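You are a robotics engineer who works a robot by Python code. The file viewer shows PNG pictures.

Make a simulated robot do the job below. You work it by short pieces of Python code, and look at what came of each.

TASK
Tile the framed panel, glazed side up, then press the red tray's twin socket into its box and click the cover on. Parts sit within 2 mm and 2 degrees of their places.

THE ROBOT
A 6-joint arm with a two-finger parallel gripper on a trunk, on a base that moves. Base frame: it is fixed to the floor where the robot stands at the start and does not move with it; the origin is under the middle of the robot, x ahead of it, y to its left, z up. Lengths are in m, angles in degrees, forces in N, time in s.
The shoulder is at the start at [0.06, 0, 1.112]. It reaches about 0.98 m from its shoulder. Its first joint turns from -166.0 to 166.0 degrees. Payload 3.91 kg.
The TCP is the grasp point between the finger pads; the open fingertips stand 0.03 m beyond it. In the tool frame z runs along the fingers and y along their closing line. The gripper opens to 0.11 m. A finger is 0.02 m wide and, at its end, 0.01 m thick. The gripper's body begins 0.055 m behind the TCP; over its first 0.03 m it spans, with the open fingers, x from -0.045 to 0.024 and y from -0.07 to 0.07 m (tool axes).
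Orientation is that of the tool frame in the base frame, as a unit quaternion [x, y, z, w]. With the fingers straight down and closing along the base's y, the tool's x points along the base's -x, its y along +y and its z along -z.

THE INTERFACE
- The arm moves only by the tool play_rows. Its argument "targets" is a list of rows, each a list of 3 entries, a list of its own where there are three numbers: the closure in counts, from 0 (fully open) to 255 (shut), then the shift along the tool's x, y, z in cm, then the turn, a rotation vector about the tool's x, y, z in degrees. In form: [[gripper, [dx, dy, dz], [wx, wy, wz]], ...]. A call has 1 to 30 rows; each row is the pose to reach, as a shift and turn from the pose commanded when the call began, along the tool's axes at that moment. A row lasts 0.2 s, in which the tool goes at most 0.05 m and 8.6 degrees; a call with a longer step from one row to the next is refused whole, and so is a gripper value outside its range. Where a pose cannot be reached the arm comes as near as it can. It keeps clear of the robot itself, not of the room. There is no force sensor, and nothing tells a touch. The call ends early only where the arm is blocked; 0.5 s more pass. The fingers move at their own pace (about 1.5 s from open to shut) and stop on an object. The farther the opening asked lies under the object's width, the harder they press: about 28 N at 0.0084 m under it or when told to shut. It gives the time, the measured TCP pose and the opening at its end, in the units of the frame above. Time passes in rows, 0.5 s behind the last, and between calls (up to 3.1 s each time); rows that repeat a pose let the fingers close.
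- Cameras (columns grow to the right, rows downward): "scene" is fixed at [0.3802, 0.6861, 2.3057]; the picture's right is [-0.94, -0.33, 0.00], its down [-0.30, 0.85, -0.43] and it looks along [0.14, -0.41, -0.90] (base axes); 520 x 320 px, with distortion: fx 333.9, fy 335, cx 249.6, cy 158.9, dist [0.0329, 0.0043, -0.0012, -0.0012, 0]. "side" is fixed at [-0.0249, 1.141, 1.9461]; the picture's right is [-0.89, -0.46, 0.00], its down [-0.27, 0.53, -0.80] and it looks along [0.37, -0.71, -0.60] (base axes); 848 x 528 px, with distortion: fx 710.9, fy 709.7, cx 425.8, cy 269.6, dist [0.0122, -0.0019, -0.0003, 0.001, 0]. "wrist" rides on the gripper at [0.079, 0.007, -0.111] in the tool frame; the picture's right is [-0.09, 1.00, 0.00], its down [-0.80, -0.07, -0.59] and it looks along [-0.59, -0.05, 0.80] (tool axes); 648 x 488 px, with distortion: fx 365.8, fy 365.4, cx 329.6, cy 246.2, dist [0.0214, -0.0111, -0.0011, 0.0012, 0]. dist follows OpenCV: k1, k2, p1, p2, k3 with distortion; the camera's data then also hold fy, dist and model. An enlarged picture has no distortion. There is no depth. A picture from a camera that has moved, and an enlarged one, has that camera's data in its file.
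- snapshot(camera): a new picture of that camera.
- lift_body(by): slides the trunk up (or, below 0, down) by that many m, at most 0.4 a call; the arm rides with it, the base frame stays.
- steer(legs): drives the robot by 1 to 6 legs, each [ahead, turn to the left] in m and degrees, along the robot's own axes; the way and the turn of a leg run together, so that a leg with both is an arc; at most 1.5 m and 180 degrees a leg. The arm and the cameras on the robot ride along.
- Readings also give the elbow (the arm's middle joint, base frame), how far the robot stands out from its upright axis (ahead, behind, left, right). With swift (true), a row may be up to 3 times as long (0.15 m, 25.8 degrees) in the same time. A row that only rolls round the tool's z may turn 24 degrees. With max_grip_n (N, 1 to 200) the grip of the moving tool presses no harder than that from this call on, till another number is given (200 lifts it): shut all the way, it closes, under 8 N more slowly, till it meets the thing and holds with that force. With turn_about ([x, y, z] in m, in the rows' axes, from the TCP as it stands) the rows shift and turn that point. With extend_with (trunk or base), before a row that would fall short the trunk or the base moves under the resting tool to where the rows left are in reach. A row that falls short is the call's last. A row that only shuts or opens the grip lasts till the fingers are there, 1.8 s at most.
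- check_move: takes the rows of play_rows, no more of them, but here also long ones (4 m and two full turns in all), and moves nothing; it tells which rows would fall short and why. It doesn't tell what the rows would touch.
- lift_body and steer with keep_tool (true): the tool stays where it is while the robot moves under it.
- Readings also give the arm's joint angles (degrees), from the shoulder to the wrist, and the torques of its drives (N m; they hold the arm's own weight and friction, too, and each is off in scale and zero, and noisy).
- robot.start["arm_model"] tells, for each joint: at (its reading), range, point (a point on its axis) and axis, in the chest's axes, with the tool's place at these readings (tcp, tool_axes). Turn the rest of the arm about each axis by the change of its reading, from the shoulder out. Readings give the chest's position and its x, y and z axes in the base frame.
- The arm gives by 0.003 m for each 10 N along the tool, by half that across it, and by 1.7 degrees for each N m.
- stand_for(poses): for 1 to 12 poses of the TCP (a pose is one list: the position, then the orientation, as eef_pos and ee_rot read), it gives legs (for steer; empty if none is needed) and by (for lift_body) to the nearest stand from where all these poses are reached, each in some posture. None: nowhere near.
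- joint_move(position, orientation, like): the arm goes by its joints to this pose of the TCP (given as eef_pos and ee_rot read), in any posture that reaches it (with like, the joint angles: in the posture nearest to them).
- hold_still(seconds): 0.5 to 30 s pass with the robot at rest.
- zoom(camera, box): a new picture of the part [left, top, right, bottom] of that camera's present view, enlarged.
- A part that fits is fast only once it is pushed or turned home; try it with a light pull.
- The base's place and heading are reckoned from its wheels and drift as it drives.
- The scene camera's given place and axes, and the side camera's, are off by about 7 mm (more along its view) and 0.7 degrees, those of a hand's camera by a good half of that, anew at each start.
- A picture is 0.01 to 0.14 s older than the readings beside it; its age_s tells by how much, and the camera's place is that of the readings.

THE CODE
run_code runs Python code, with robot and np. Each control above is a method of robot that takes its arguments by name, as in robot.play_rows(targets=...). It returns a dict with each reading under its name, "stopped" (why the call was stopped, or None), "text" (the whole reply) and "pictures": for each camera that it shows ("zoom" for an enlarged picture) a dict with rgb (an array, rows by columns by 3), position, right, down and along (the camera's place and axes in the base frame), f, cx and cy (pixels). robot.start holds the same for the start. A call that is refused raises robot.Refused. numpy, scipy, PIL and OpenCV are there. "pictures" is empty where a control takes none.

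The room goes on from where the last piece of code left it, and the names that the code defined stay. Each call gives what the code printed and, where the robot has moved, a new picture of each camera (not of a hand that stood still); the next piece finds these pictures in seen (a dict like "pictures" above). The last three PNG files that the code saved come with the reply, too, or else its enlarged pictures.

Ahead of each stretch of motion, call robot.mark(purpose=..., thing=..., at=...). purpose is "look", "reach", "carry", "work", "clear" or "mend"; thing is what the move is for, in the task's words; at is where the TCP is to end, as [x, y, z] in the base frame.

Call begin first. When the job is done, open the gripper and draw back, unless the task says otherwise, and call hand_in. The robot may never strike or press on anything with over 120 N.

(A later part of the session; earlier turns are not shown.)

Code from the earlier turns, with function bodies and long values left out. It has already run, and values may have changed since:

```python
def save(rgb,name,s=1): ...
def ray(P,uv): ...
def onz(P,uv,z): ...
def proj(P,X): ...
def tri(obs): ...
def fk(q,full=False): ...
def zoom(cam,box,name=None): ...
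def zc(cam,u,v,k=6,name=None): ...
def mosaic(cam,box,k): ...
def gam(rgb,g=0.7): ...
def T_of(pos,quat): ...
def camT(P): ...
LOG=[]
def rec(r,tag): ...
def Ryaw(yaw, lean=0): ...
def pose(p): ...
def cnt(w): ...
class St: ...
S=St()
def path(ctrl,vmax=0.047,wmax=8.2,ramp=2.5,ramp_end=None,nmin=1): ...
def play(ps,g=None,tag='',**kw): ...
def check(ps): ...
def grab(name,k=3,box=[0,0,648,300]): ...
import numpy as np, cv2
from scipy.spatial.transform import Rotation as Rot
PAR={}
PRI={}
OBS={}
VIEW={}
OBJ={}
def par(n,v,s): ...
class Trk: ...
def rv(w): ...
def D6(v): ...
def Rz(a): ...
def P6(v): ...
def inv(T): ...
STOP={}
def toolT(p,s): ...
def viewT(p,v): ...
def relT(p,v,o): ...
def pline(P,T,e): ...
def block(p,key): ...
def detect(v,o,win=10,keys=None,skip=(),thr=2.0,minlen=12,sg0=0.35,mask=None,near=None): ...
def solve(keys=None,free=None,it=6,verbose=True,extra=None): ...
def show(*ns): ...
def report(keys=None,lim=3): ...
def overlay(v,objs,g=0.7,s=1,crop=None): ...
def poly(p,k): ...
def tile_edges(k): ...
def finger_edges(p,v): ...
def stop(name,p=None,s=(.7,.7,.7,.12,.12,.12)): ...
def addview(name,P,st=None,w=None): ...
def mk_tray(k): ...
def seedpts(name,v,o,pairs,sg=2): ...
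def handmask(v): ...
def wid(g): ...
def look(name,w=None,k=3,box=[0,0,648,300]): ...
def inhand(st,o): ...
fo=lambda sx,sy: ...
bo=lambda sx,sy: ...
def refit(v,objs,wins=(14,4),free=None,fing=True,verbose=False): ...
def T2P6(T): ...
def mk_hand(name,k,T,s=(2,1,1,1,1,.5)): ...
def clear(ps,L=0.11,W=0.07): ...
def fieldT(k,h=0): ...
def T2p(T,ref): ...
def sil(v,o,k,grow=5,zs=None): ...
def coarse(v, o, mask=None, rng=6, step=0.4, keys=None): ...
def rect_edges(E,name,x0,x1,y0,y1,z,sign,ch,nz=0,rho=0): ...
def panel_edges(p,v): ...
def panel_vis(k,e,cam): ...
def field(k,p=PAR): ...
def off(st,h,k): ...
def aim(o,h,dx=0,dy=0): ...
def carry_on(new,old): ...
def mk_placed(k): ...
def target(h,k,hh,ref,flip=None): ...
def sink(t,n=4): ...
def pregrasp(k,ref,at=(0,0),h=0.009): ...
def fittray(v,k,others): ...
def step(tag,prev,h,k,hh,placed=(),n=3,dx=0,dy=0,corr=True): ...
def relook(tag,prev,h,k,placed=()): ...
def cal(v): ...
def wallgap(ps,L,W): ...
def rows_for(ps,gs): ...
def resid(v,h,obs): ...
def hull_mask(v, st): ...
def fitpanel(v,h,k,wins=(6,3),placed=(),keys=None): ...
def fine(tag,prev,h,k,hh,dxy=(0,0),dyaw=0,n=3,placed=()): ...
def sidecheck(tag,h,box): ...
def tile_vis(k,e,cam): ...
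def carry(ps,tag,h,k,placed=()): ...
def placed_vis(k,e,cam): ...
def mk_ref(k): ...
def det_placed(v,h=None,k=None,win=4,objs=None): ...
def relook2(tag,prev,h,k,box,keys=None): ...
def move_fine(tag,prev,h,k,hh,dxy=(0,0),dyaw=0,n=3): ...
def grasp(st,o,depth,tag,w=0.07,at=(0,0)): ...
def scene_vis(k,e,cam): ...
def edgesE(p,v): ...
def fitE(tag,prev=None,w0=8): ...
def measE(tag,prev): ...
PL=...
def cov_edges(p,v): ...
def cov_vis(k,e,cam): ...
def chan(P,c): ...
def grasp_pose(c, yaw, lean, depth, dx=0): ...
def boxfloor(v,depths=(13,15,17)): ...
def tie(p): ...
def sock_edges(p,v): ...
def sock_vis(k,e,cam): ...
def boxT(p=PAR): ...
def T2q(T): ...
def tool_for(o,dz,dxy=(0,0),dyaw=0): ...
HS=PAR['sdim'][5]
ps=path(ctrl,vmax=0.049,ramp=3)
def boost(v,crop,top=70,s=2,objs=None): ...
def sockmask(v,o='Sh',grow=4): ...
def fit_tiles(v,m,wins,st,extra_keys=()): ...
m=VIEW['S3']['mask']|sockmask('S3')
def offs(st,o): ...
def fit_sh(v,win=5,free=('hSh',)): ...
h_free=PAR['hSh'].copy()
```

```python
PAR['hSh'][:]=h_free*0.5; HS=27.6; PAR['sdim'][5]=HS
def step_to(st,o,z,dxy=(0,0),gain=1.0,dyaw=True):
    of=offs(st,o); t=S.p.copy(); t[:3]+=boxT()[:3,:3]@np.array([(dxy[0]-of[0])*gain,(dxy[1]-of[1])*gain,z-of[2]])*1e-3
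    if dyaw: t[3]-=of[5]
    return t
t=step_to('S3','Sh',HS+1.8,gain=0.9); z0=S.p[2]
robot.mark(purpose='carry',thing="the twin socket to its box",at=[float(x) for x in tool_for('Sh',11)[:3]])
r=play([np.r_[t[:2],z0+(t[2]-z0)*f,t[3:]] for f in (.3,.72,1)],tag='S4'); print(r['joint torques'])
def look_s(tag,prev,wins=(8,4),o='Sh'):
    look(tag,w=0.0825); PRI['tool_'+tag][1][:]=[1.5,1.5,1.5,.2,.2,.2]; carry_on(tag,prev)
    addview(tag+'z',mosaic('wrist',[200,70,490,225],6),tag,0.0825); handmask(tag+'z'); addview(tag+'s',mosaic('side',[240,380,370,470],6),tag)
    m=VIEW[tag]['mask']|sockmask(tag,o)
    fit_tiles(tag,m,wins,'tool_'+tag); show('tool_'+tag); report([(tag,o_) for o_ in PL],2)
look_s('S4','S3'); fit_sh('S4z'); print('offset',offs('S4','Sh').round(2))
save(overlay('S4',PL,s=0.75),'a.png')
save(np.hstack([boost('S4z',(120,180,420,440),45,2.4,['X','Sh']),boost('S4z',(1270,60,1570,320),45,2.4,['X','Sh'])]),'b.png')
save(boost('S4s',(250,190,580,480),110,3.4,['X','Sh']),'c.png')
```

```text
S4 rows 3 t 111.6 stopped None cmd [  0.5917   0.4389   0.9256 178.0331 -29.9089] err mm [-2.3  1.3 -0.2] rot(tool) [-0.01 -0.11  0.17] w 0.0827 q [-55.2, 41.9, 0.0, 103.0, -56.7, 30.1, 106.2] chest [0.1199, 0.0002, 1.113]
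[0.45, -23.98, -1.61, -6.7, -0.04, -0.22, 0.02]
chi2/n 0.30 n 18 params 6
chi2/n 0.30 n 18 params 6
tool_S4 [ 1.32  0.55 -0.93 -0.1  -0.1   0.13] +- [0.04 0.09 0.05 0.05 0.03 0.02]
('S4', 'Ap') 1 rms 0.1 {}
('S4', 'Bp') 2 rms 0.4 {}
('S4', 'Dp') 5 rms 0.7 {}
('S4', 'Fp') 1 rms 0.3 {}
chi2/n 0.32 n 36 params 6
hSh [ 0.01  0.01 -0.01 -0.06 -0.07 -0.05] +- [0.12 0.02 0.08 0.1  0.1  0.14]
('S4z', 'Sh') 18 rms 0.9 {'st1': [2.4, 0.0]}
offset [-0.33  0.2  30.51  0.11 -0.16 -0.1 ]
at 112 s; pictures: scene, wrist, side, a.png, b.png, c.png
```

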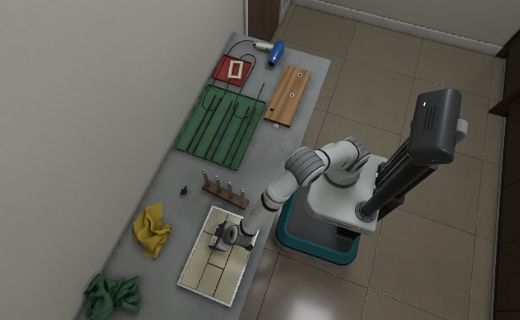

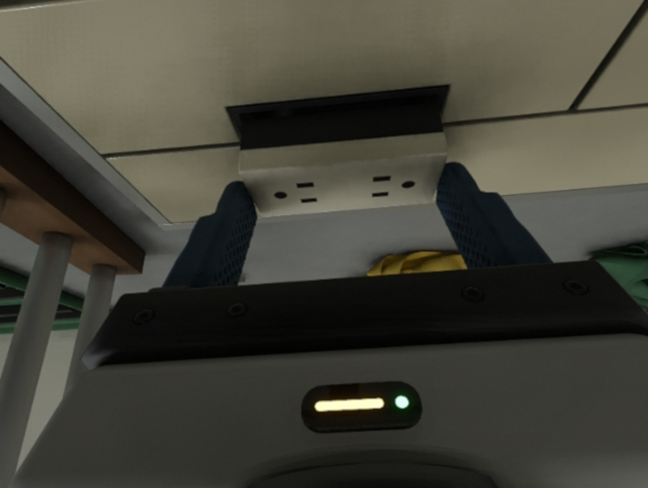

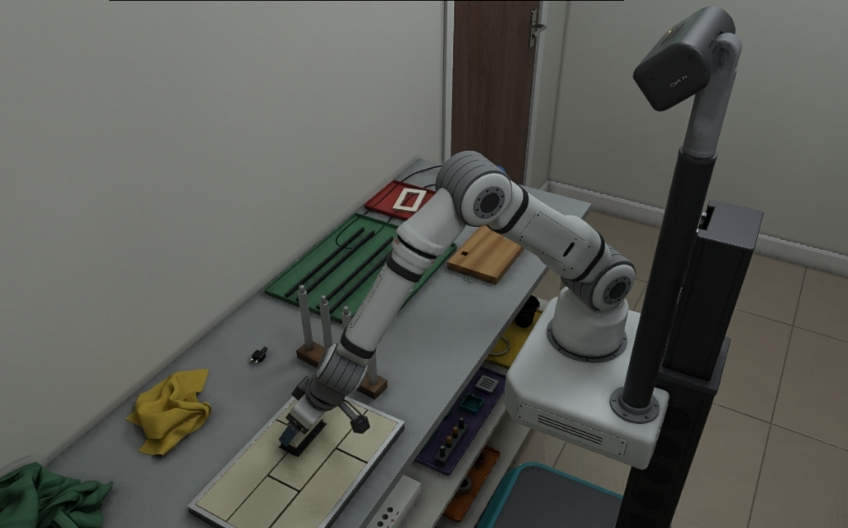

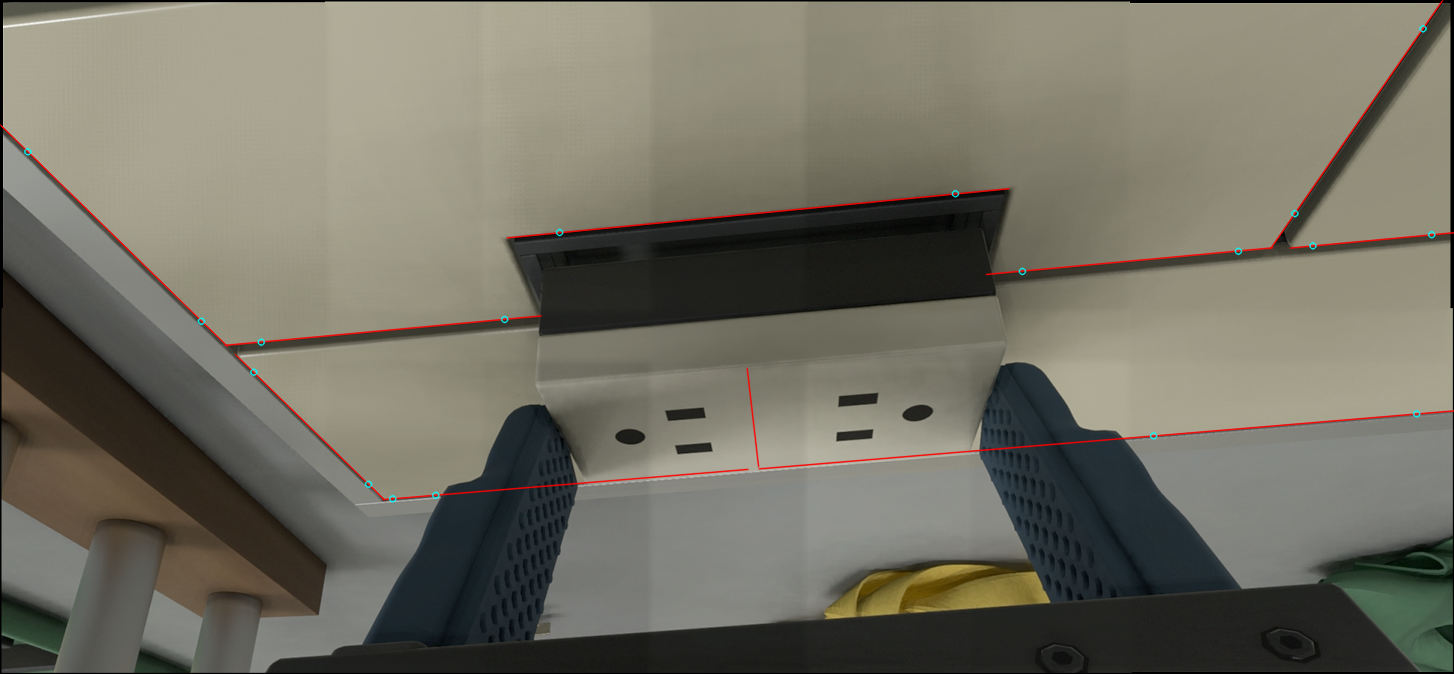

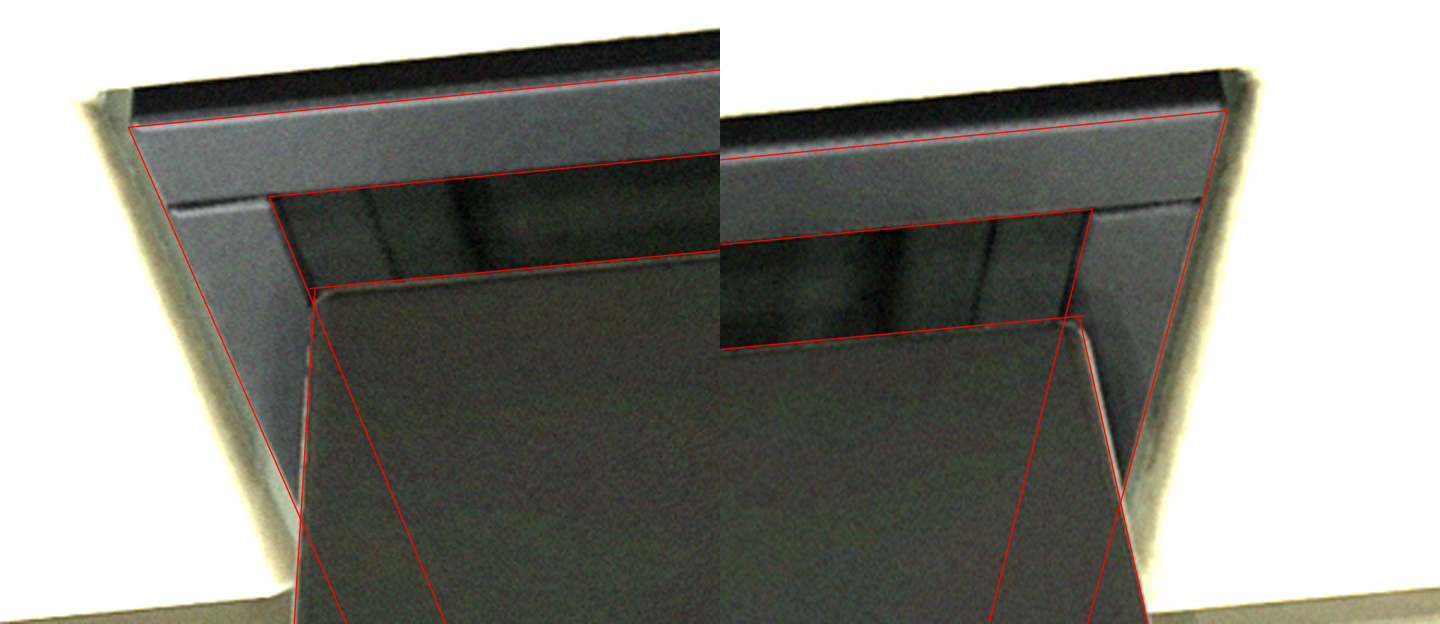

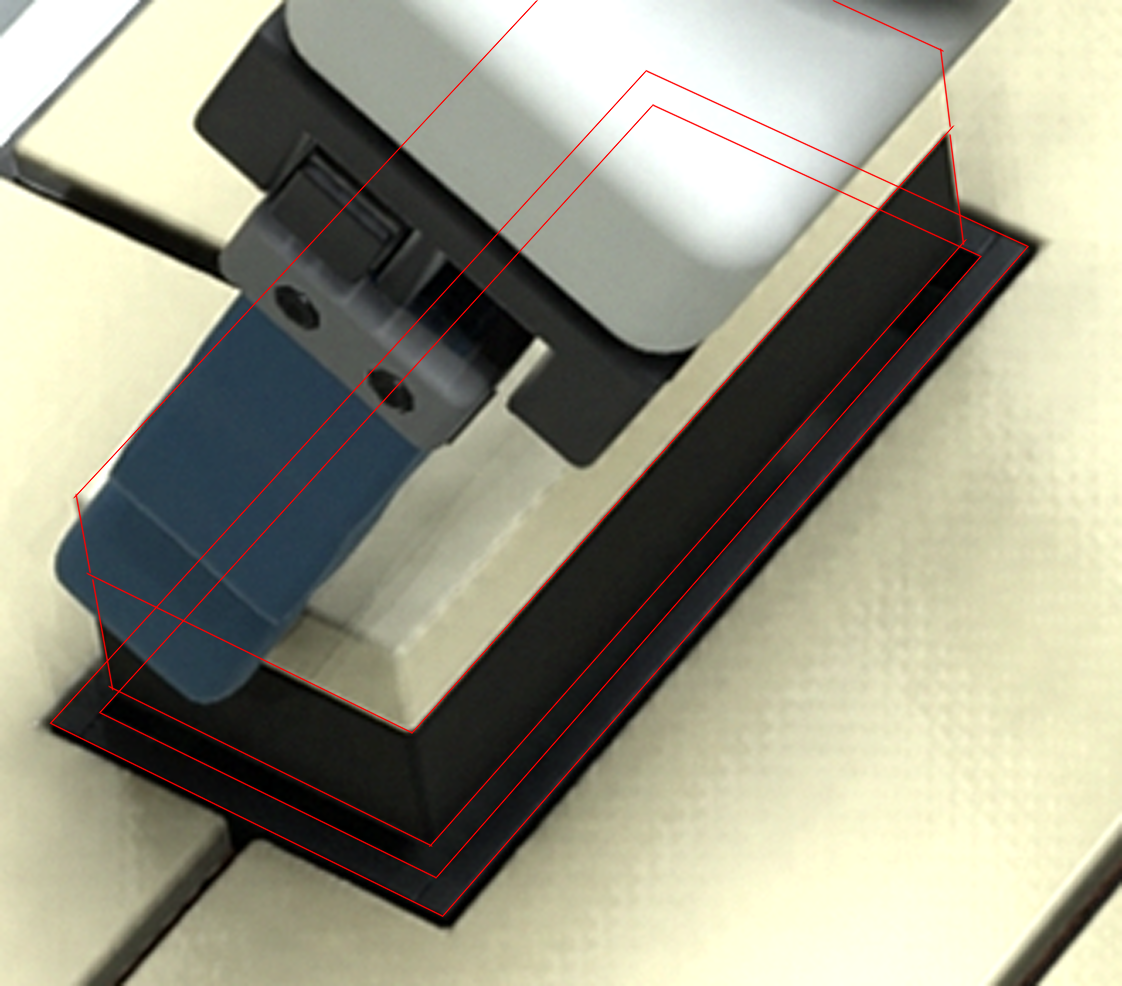

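```python
t=step_to('S4','Sh',HS-5,dxy=(-0.08,-0.03),gain=0.9,dyaw=False); z0=S.p[2]
robot.mark(purpose='work',thing="press the twin socket into its box",at=[float(x) for x in tool_for('Sh',11)[:3]])
r=play([np.r_[t[:2],z0+(t[2]-z0)*f,t[3:]] for f in (.2,.5,.8,1)],tag='S5a'); print(r['joint torques'])
look_s('S5a','S4'); fit_sh('S5az'); print('offset',offs('S5a','Sh').round(2))
save(np.hstack([boost('S5az',(120,180,420,440),45,2.4,['X','Sh']),boost('S5az',(1270,60,1570,320),45,2.4,['X','Sh'])]),'b.png')
save(boost('S5as',(250,190,580,480),110,3.4,['X','Sh']),'c.png')
```

```text
S5a rows 4 t 112.8 stopped None cmd [  0.5919   0.4387   0.9177 178.0331 -29.9089] err mm [-2.6  1.2 -0.4] rot(tool) [-0.07 -0.11 -0.05] w 0.0827 q [-55.2, 42.8, 0.0, 103.0, -58.0, 29.6, 107.6] chest [0.1199, 0.0001, 1.113]
[0.94, -24.58, -1.02, -6.7, -0.05, -0.18, 0.02]
chi2/n 0.44 n 22 params 6
chi2/n 0.46 n 20 params 6
tool_S5a [ 1.55  0.09 -0.29 -0.08 -0.11  0.06] +- [0.04 0.09 0.05 0.05 0.03 0.02]
('S5a', 'Cp') 1 rms 0.3 {}
('S5a', 'Ap') 1 rms 0.7 {}
('S5a', 'Bp') 2 rms 0.7 {}
('S5a', 'Dp') 4 rms 0.7 {}
('S5a', 'Fp') 2 rms 1.0 {}
chi2/n 0.14 n 36 params 6
hSh [-0.01  0.   -0.    0.    0.09 -0.01] +- [0.12 0.02 0.08 0.1  0.09 0.14]
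('S5az', 'Sh') 18 rms 0.4 {}
offset [-0.01 -0.48 21.93  0.12 -0.02 -0.  ]
at 113 s; pictures: scene, wrist, side, b.png, c.png
```

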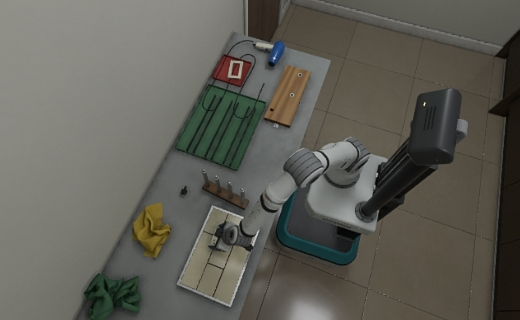

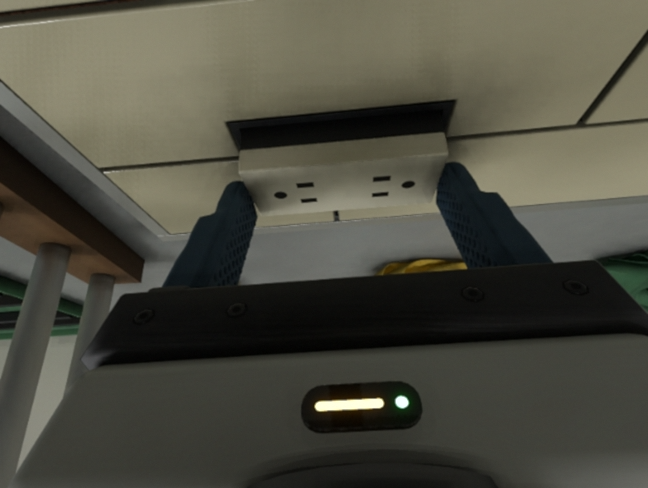

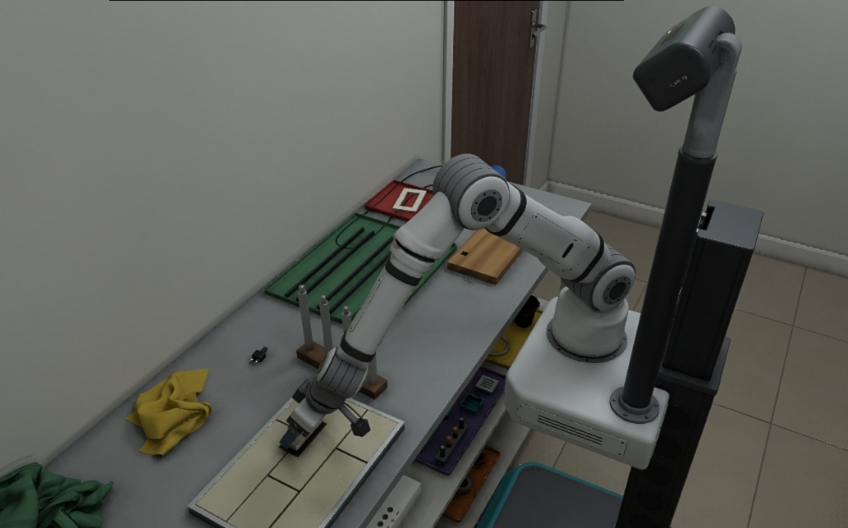

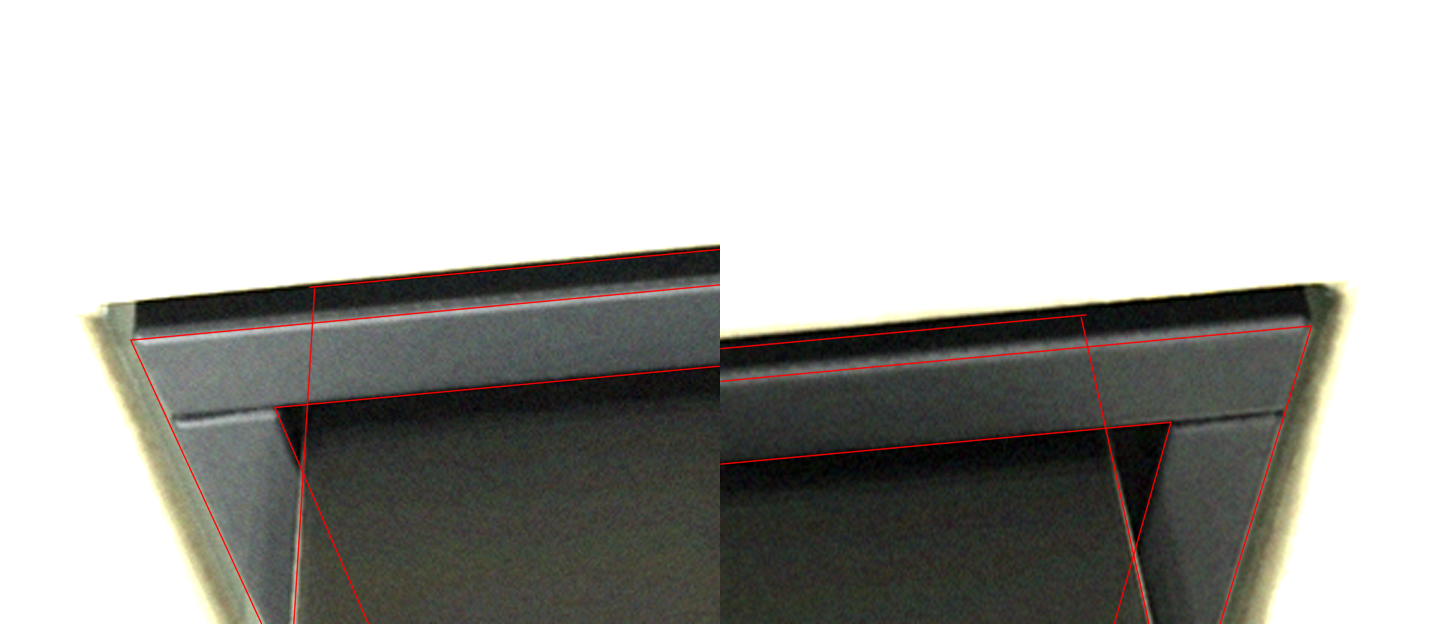

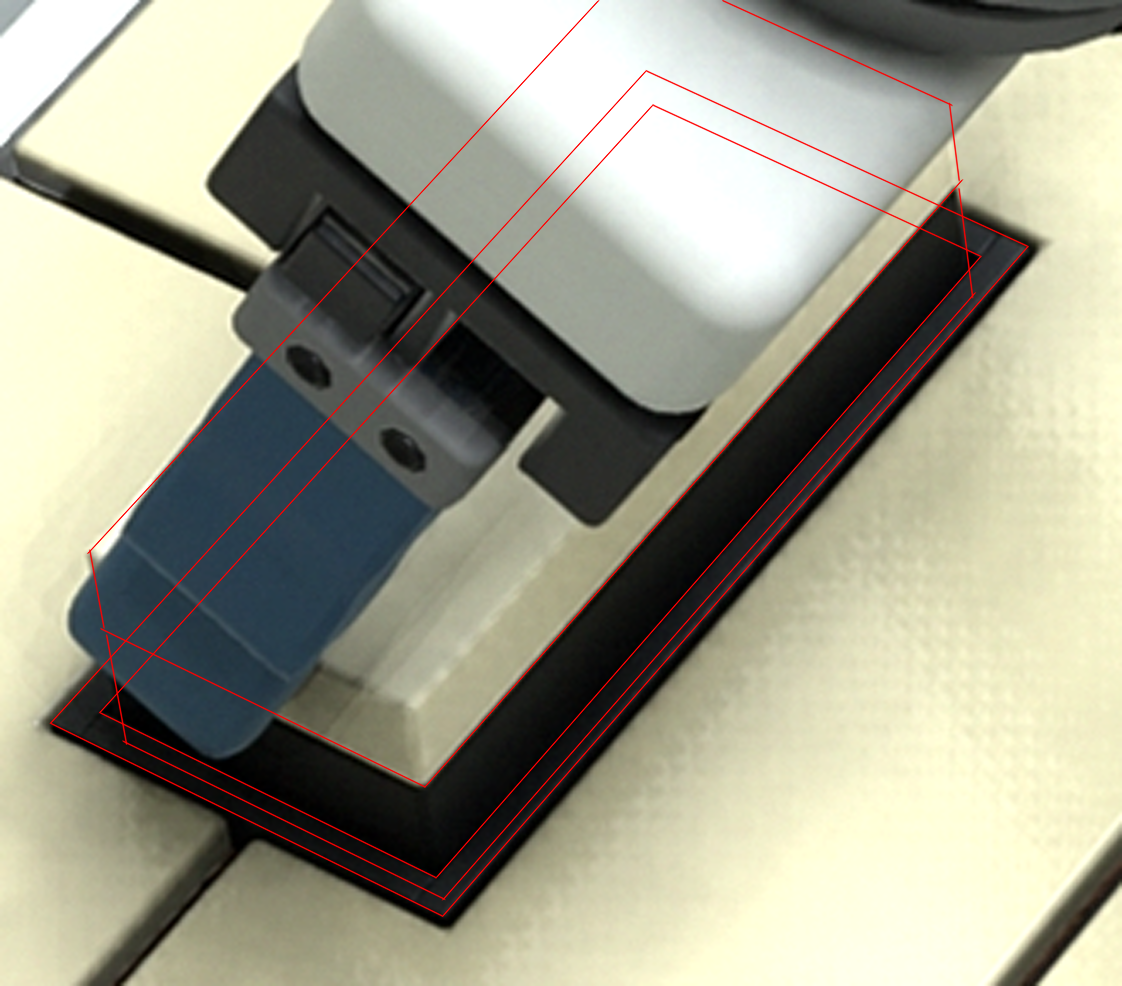

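```python
def force(r,r0,tip=0.03):
    q=np.array(r['joint angles'],float); pt=lambda q:(fk(q)@np.array([0,0,tip,1]))[:3]
    J=np.stack([(pt(q+np.eye(7)[i]*0.01)-pt(q))/np.radians(0.01) for i in range(7)],1)
    d=np.array(r['joint torques'])-np.array(r0['joint torques']); w=1/np.array([.4,.5,1e3,.35,.1,.12,.05])
    A=np.vstack([J.T*w[:,None],np.eye(3)/40]); return np.linalg.lstsq(A,np.r_[d*w,0,0,0],rcond=None)[0].round(1)
r_free=dict(LOG[-1]); 
t=step_to('S5a','Sh',11,dxy=(0,-0.15),gain=1,dyaw=False); seat=t.copy(); p0=S.p.copy()
def pressed(seat,d): return seat+np.r_[np.array([0.2*d,0,-d])*1e-3,0,0]
ps=[p0+(seat-p0)*f for f in (.25,.6,.85,1)]+[pressed(seat,2),pressed(seat,4)]
r=play(ps,tag='S6'); print(r['joint torques'],'force by the tool',force(r,r_free))
look_s('S6','S5a',wins=(16,6,4)); fit_sh('S6z',win=8); print('offset',offs('S6','Sh').round(2))
save(overlay('S6',PL,s=0.75),'a.png')
save(boost('S6z',(100,200,1640,900),150,0.9,['Sh']),'b.png')
save(boost('S6s',(250,190,580,480),110,3.4),'c.png')
```

```text
S6 rows 6 t 114.3 stopped None cmd [  0.5927   0.439    0.9028 178.0331 -29.9089] err mm [-2.9  1.3  4.4] rot(tool) [-0.04 -0.11  0.06] w 0.0827 q [-55.2, 44.2, 0.0, 102.7, -59.5, 29.2, 109.4] chest [0.1198, -0.0002, 1.1129]
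[1.58, -20.6, -1.39, -5.07, 0.09, -0.33, 0.04] force by the tool [ 1.8  0.  -6.9]
chi2/n 0.13 n 10 params 6
chi2/n 0.55 n 22 params 6
chi2/n 0.56 n 22 params 6
tool_S6 [ 0.66  0.34 -4.25  0.03 -0.17  0.05] +- [0.02 0.08 0.04 0.05 0.02 0.02]
('S6', 'Cp') 1 rms 0.3 {}
('S6', 'Ap') 1 rms 0.7 {}
('S6', 'Bp') 2 rms 0.6 {}
('S6', 'Dp') 5 rms 0.7 {}
('S6', 'Fp') 2 rms 1.3 {}
chi2/n 0.33 n 36 params 6
hSh [ 0.18  0.   -0.11  0.01  0.16  0.06] +- [0.13 0.02 0.08 0.1  0.09 0.15]
('S6z', 'Sh') 18 rms 1.7 {'sm3': [-0.5, -5.1]}
offset [-0.19  0.08 10.79  0.03 -0.01  0.02]
at 114 s; pictures: scene, wrist, side, a.png, b.png, c.png
```

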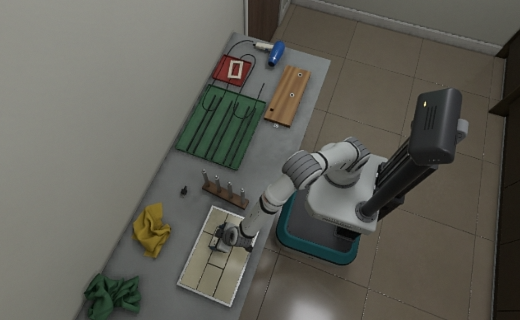

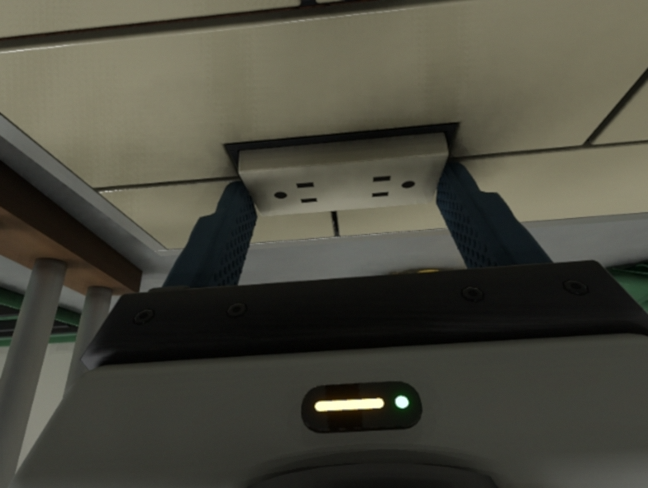

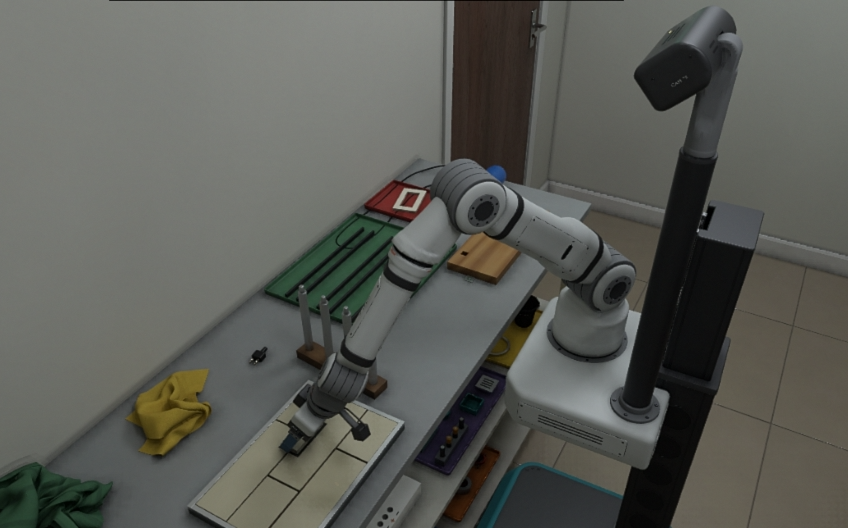

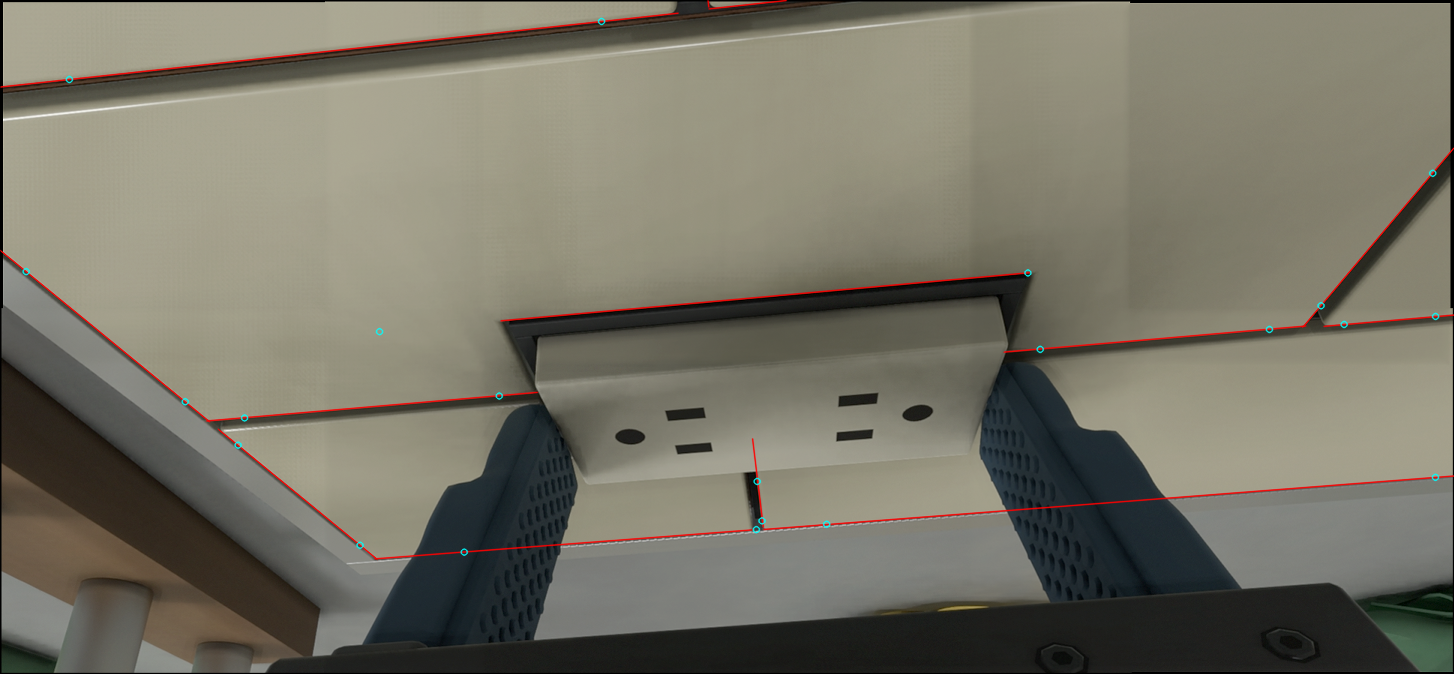

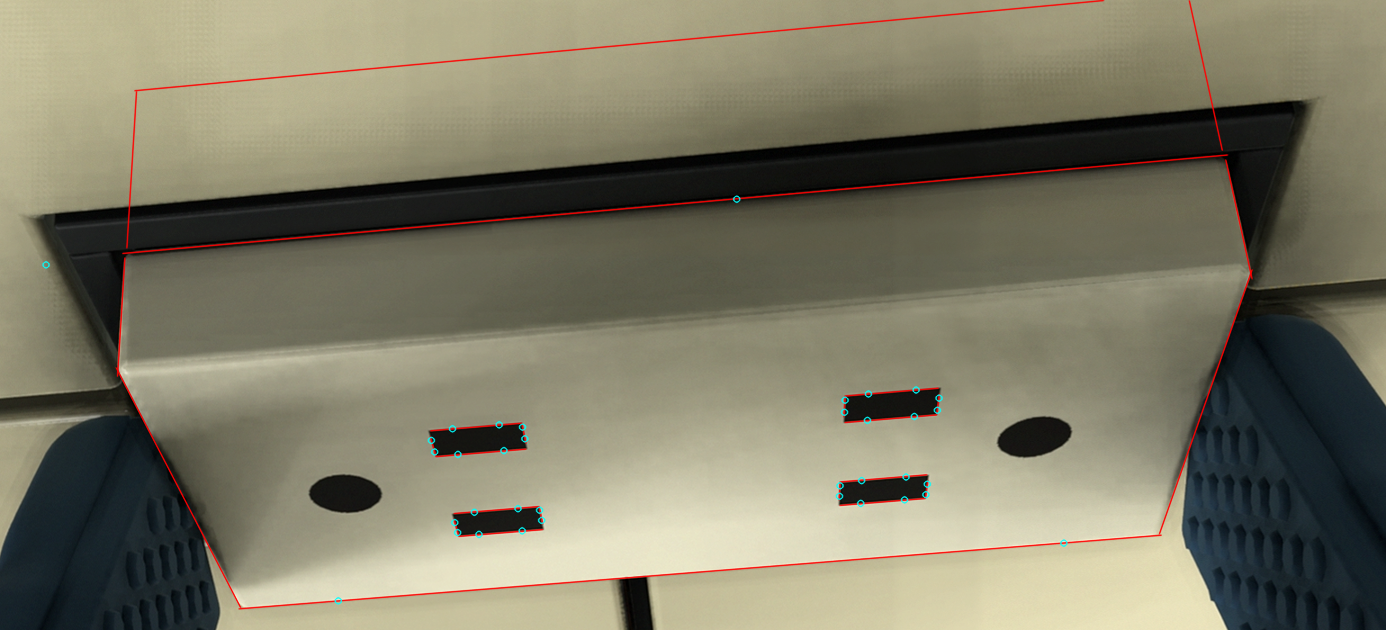

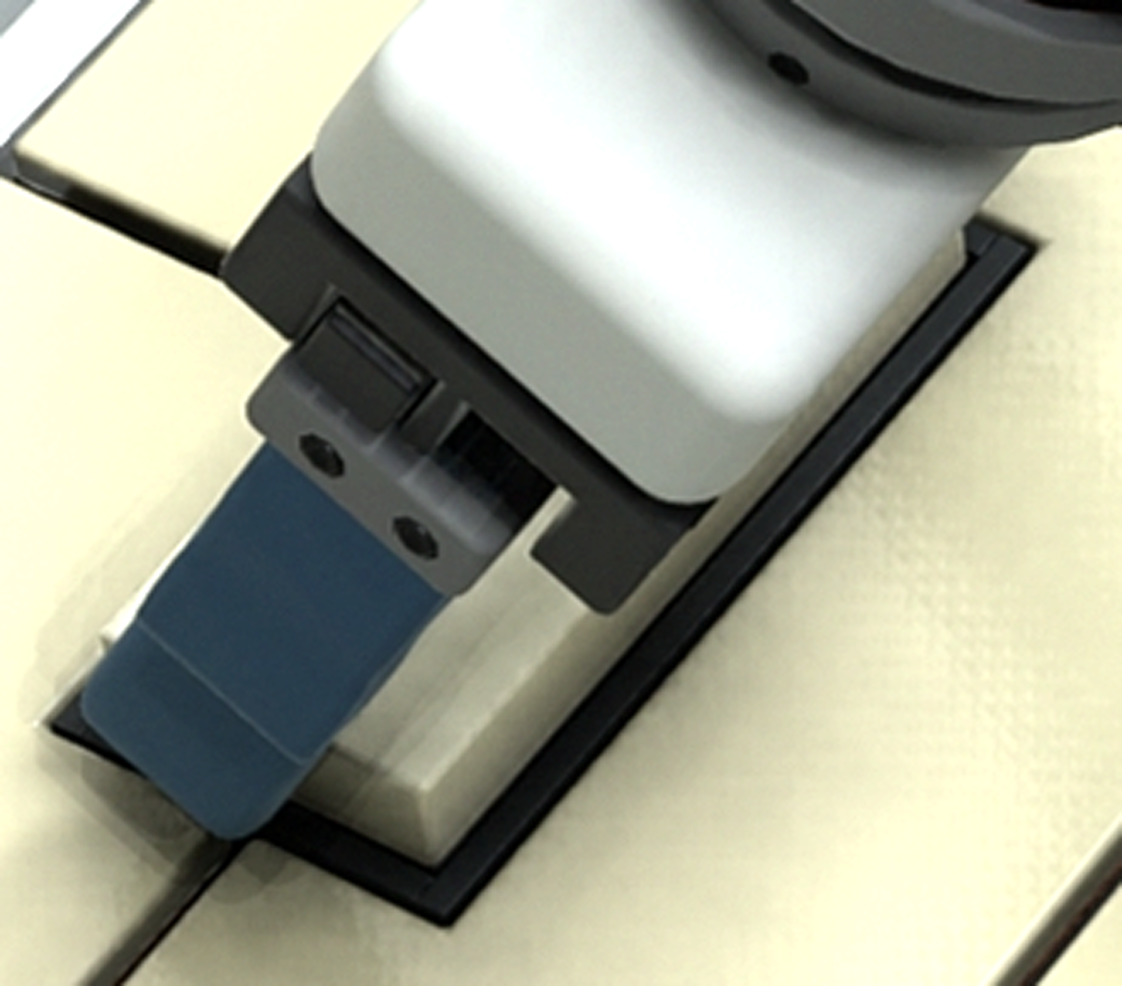

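```python
r=play([pressed(seat,d) for d in (6.5,9,11)],tag='S7'); print(r['joint torques'],'force by the tool',force(r,r_free))
def look_s2(tag,prev,guess):
    look(tag,w=0.0825); PRI['tool_'+tag][1][:]=[8,3,8,.5,.5,.5]
    D=inv(STOP[tag])@toolT(PAR,prev); PAR['tool_'+tag][:]=np.r_[D[:3,3]*1e3+STOP[tag][:3,:3].T@np.array(guess,float),Rot.from_matrix(D[:3,:3]).as_rotvec(degrees=True)]
    addview(tag+'z',mosaic('wrist',[200,70,490,225],6),tag,0.0825); handmask(tag+'z'); addview(tag+'s',mosaic('side',[240,380,370,470],6),tag)
    fit_tiles(tag,VIEW[tag]['mask']|sockmask(tag),(16,7,4),'tool_'+tag); show('tool_'+tag); report([(tag,o_) for o_ in PL],2)
    for w in (14,5):
        OBS[(tag+'z','Sh')]=detect(tag+'z','Sh',win=w,thr=0.5,sg0=0.5,minlen=8,keys=[k for k in sock_edges(PAR,0) if k[:2] in('kt','kb') or k in('st1','sv0','sv3')])
        solve([(tag+'z','Sh')],free=['hSh'],extra=[],verbose=False)
    show('hSh'); report([(tag+'z','Sh')],2); print('offset',offs(tag,'Sh').round(2))
look_s2('S7','S6',[0,0,0])
save(boost('S7z',(100,200,1640,900),150,0.9,['Sh']),'b.png')
save(boost('S7s',(250,190,580,480),110,3.4),'c.png')
```

```text
S7 rows 3 t 115.0 stopped None cmd [  0.5941   0.439    0.8958 178.0331 -29.9089] err mm [-4.3  1.3 11.3] rot(tool) [-0.07 -0.11 -0.05] w 0.0827 q [-55.2, 44.4, 0.0, 102.5, -59.6, 29.2, 109.5] chest [0.1182, -0.0011, 1.1113]
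[2.16, -10.89, -0.98, -2.25, 0.44, -0.97, 0.16] force by the tool [  6.1   1.7 -23.5]
chi2/n 0.58 n 20 params 6
chi2/n 0.58 n 20 params 6
chi2/n 0.58 n 20 params 6
tool_S7 [ -1.55   0.28 -11.01   0.01  -0.27   0.06] +- [0.03 0.08 0.04 0.05 0.02 0.02]
('S7', 'Cp') 1 rms 0.4 {}
('S7', 'Ap') 1 rms 0.7 {}
('S7', 'Bp') 2 rms 0.6 {}
('S7', 'Dp') 4 rms 0.8 {}
('S7', 'Fp') 2 rms 1.3 {}
hSh [ 0.01 -0.    0.   -0.01  0.24 -0.  ] +- [0.05 0.01 0.04 0.1  0.08 0.15]
('S7z', 'Sh') 19 rms 0.4 {}
offset [-0.37  0.07 10.88  0.03 -0.03 -0.04]
at 115 s; pictures: scene, wrist, side, b.png, c.png
```

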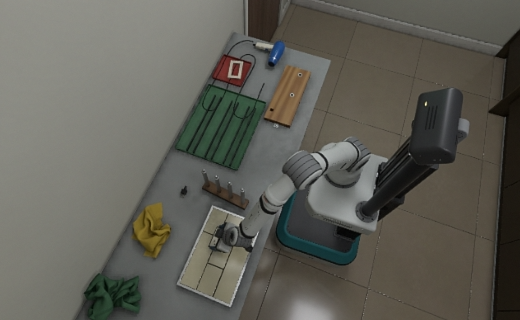

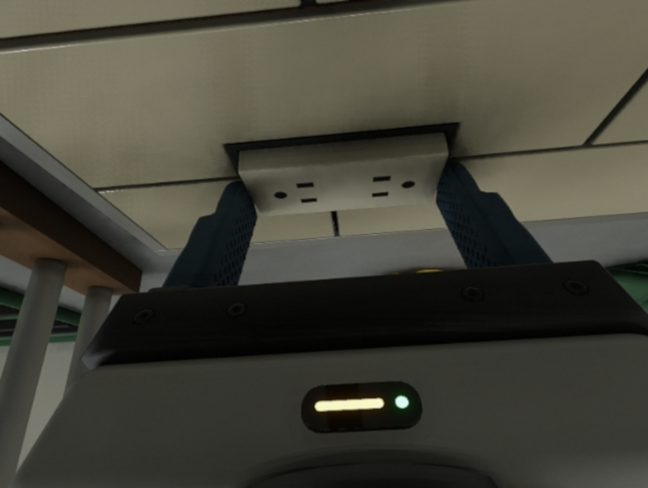

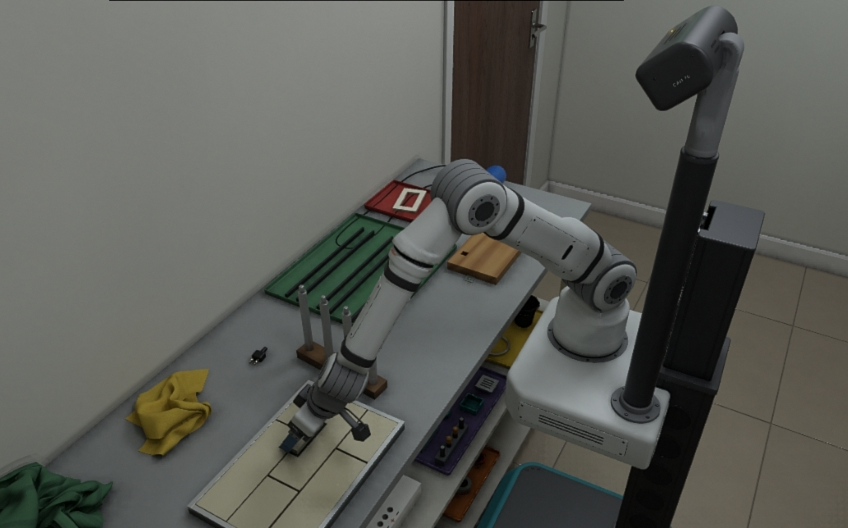

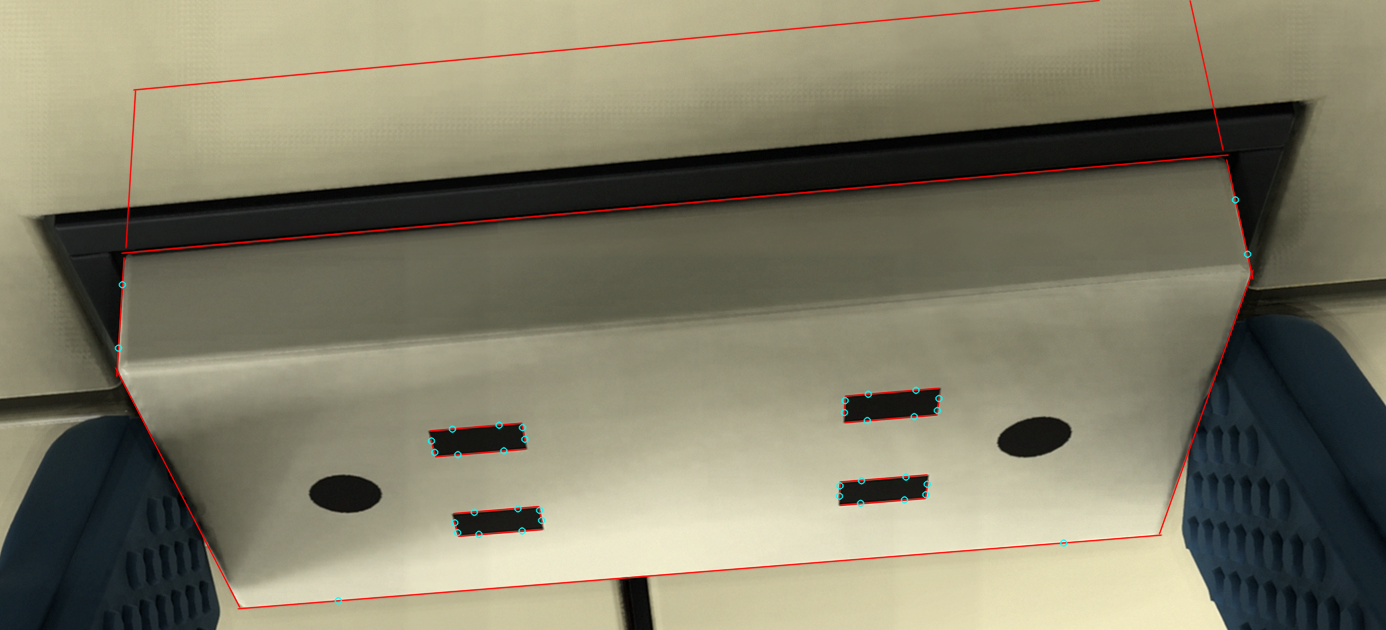

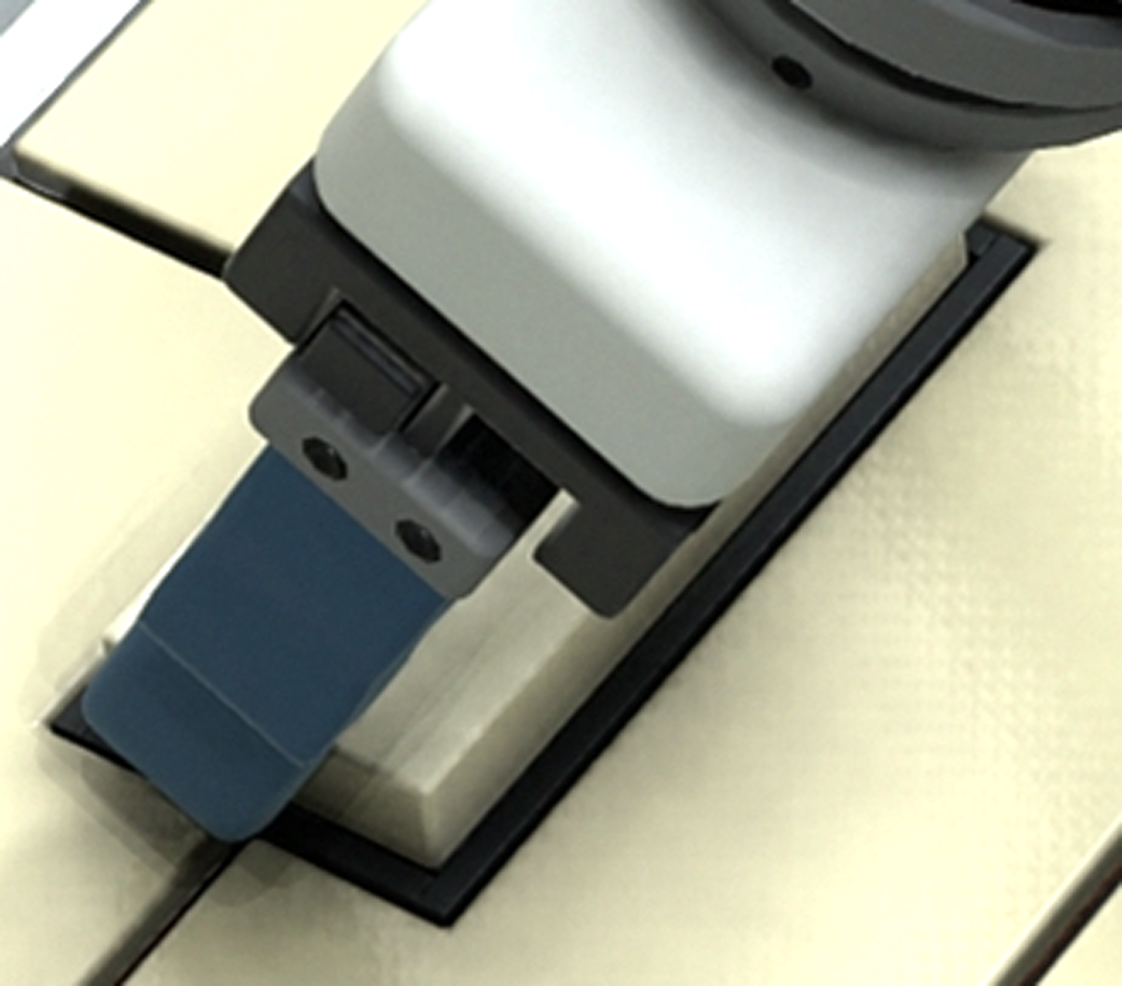

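```python
robot.mark(purpose='work',thing="light pull on the twin socket",at=[float(x) for x in pressed(seat,-3)[:3]])
r=play([pressed(seat,d) for d in (6,1,-1.5,-2.8)],tag='S8'); print(r['joint torques'],'force by the tool',force(r,r_free))
look_s2('S8','S7',[0,0,0.8])
save(boost('S8z',(100,200,1640,900),150,0.9,['Sh']),'b.png')
save(boost('S8s',(250,190,580,480),110,3.4),'c.png')
```

```text
S8 rows 4 t 116.0 stopped None cmd [  0.5913   0.439    0.9096 178.0331 -29.9089] err mm [-1.5  1.3 -2.5] rot(tool) [-0.07 -0.11 -0.05] w 0.0827 q [-55.3, 43.9, 0.0, 103.0, -59.9, 29.2, 109.8] chest [0.12, 0.0002, 1.1118]
[1.78, -29.6, -1.42, -9.38, -0.38, 0.25, -0.05] force by the tool [ 0.7 -0.4  8.1]
chi2/n 0.55 n 22 params 6
chi2/n 0.54 n 22 params 6
chi2/n 0.54 n 22 params 6
tool_S8 [ 2.9   0.4   2.34  0.04 -0.25  0.05] +- [0.02 0.08 0.04 0.05 0.02 0.02]
('S8', 'Cp') 1 rms 0.3 {}
('S8', 'Ap') 1 rms 0.7 {}
('S8', 'Bp') 2 rms 0.6 {}
('S8', 'Dp') 5 rms 0.8 {}
('S8', 'Fp') 2 rms 1.3 {}
hSh [ 0.01  0.01  0.02 -0.02  0.27 -0.  ] +- [0.05 0.01 0.04 0.1  0.08 0.15]
('S8z', 'Sh') 19 rms 0.4 {}
offset [-0.34  0.09 10.89 -0.01  0.02 -0.05]
at 116 s; pictures: scene, wrist, side, b.png, c.png
```

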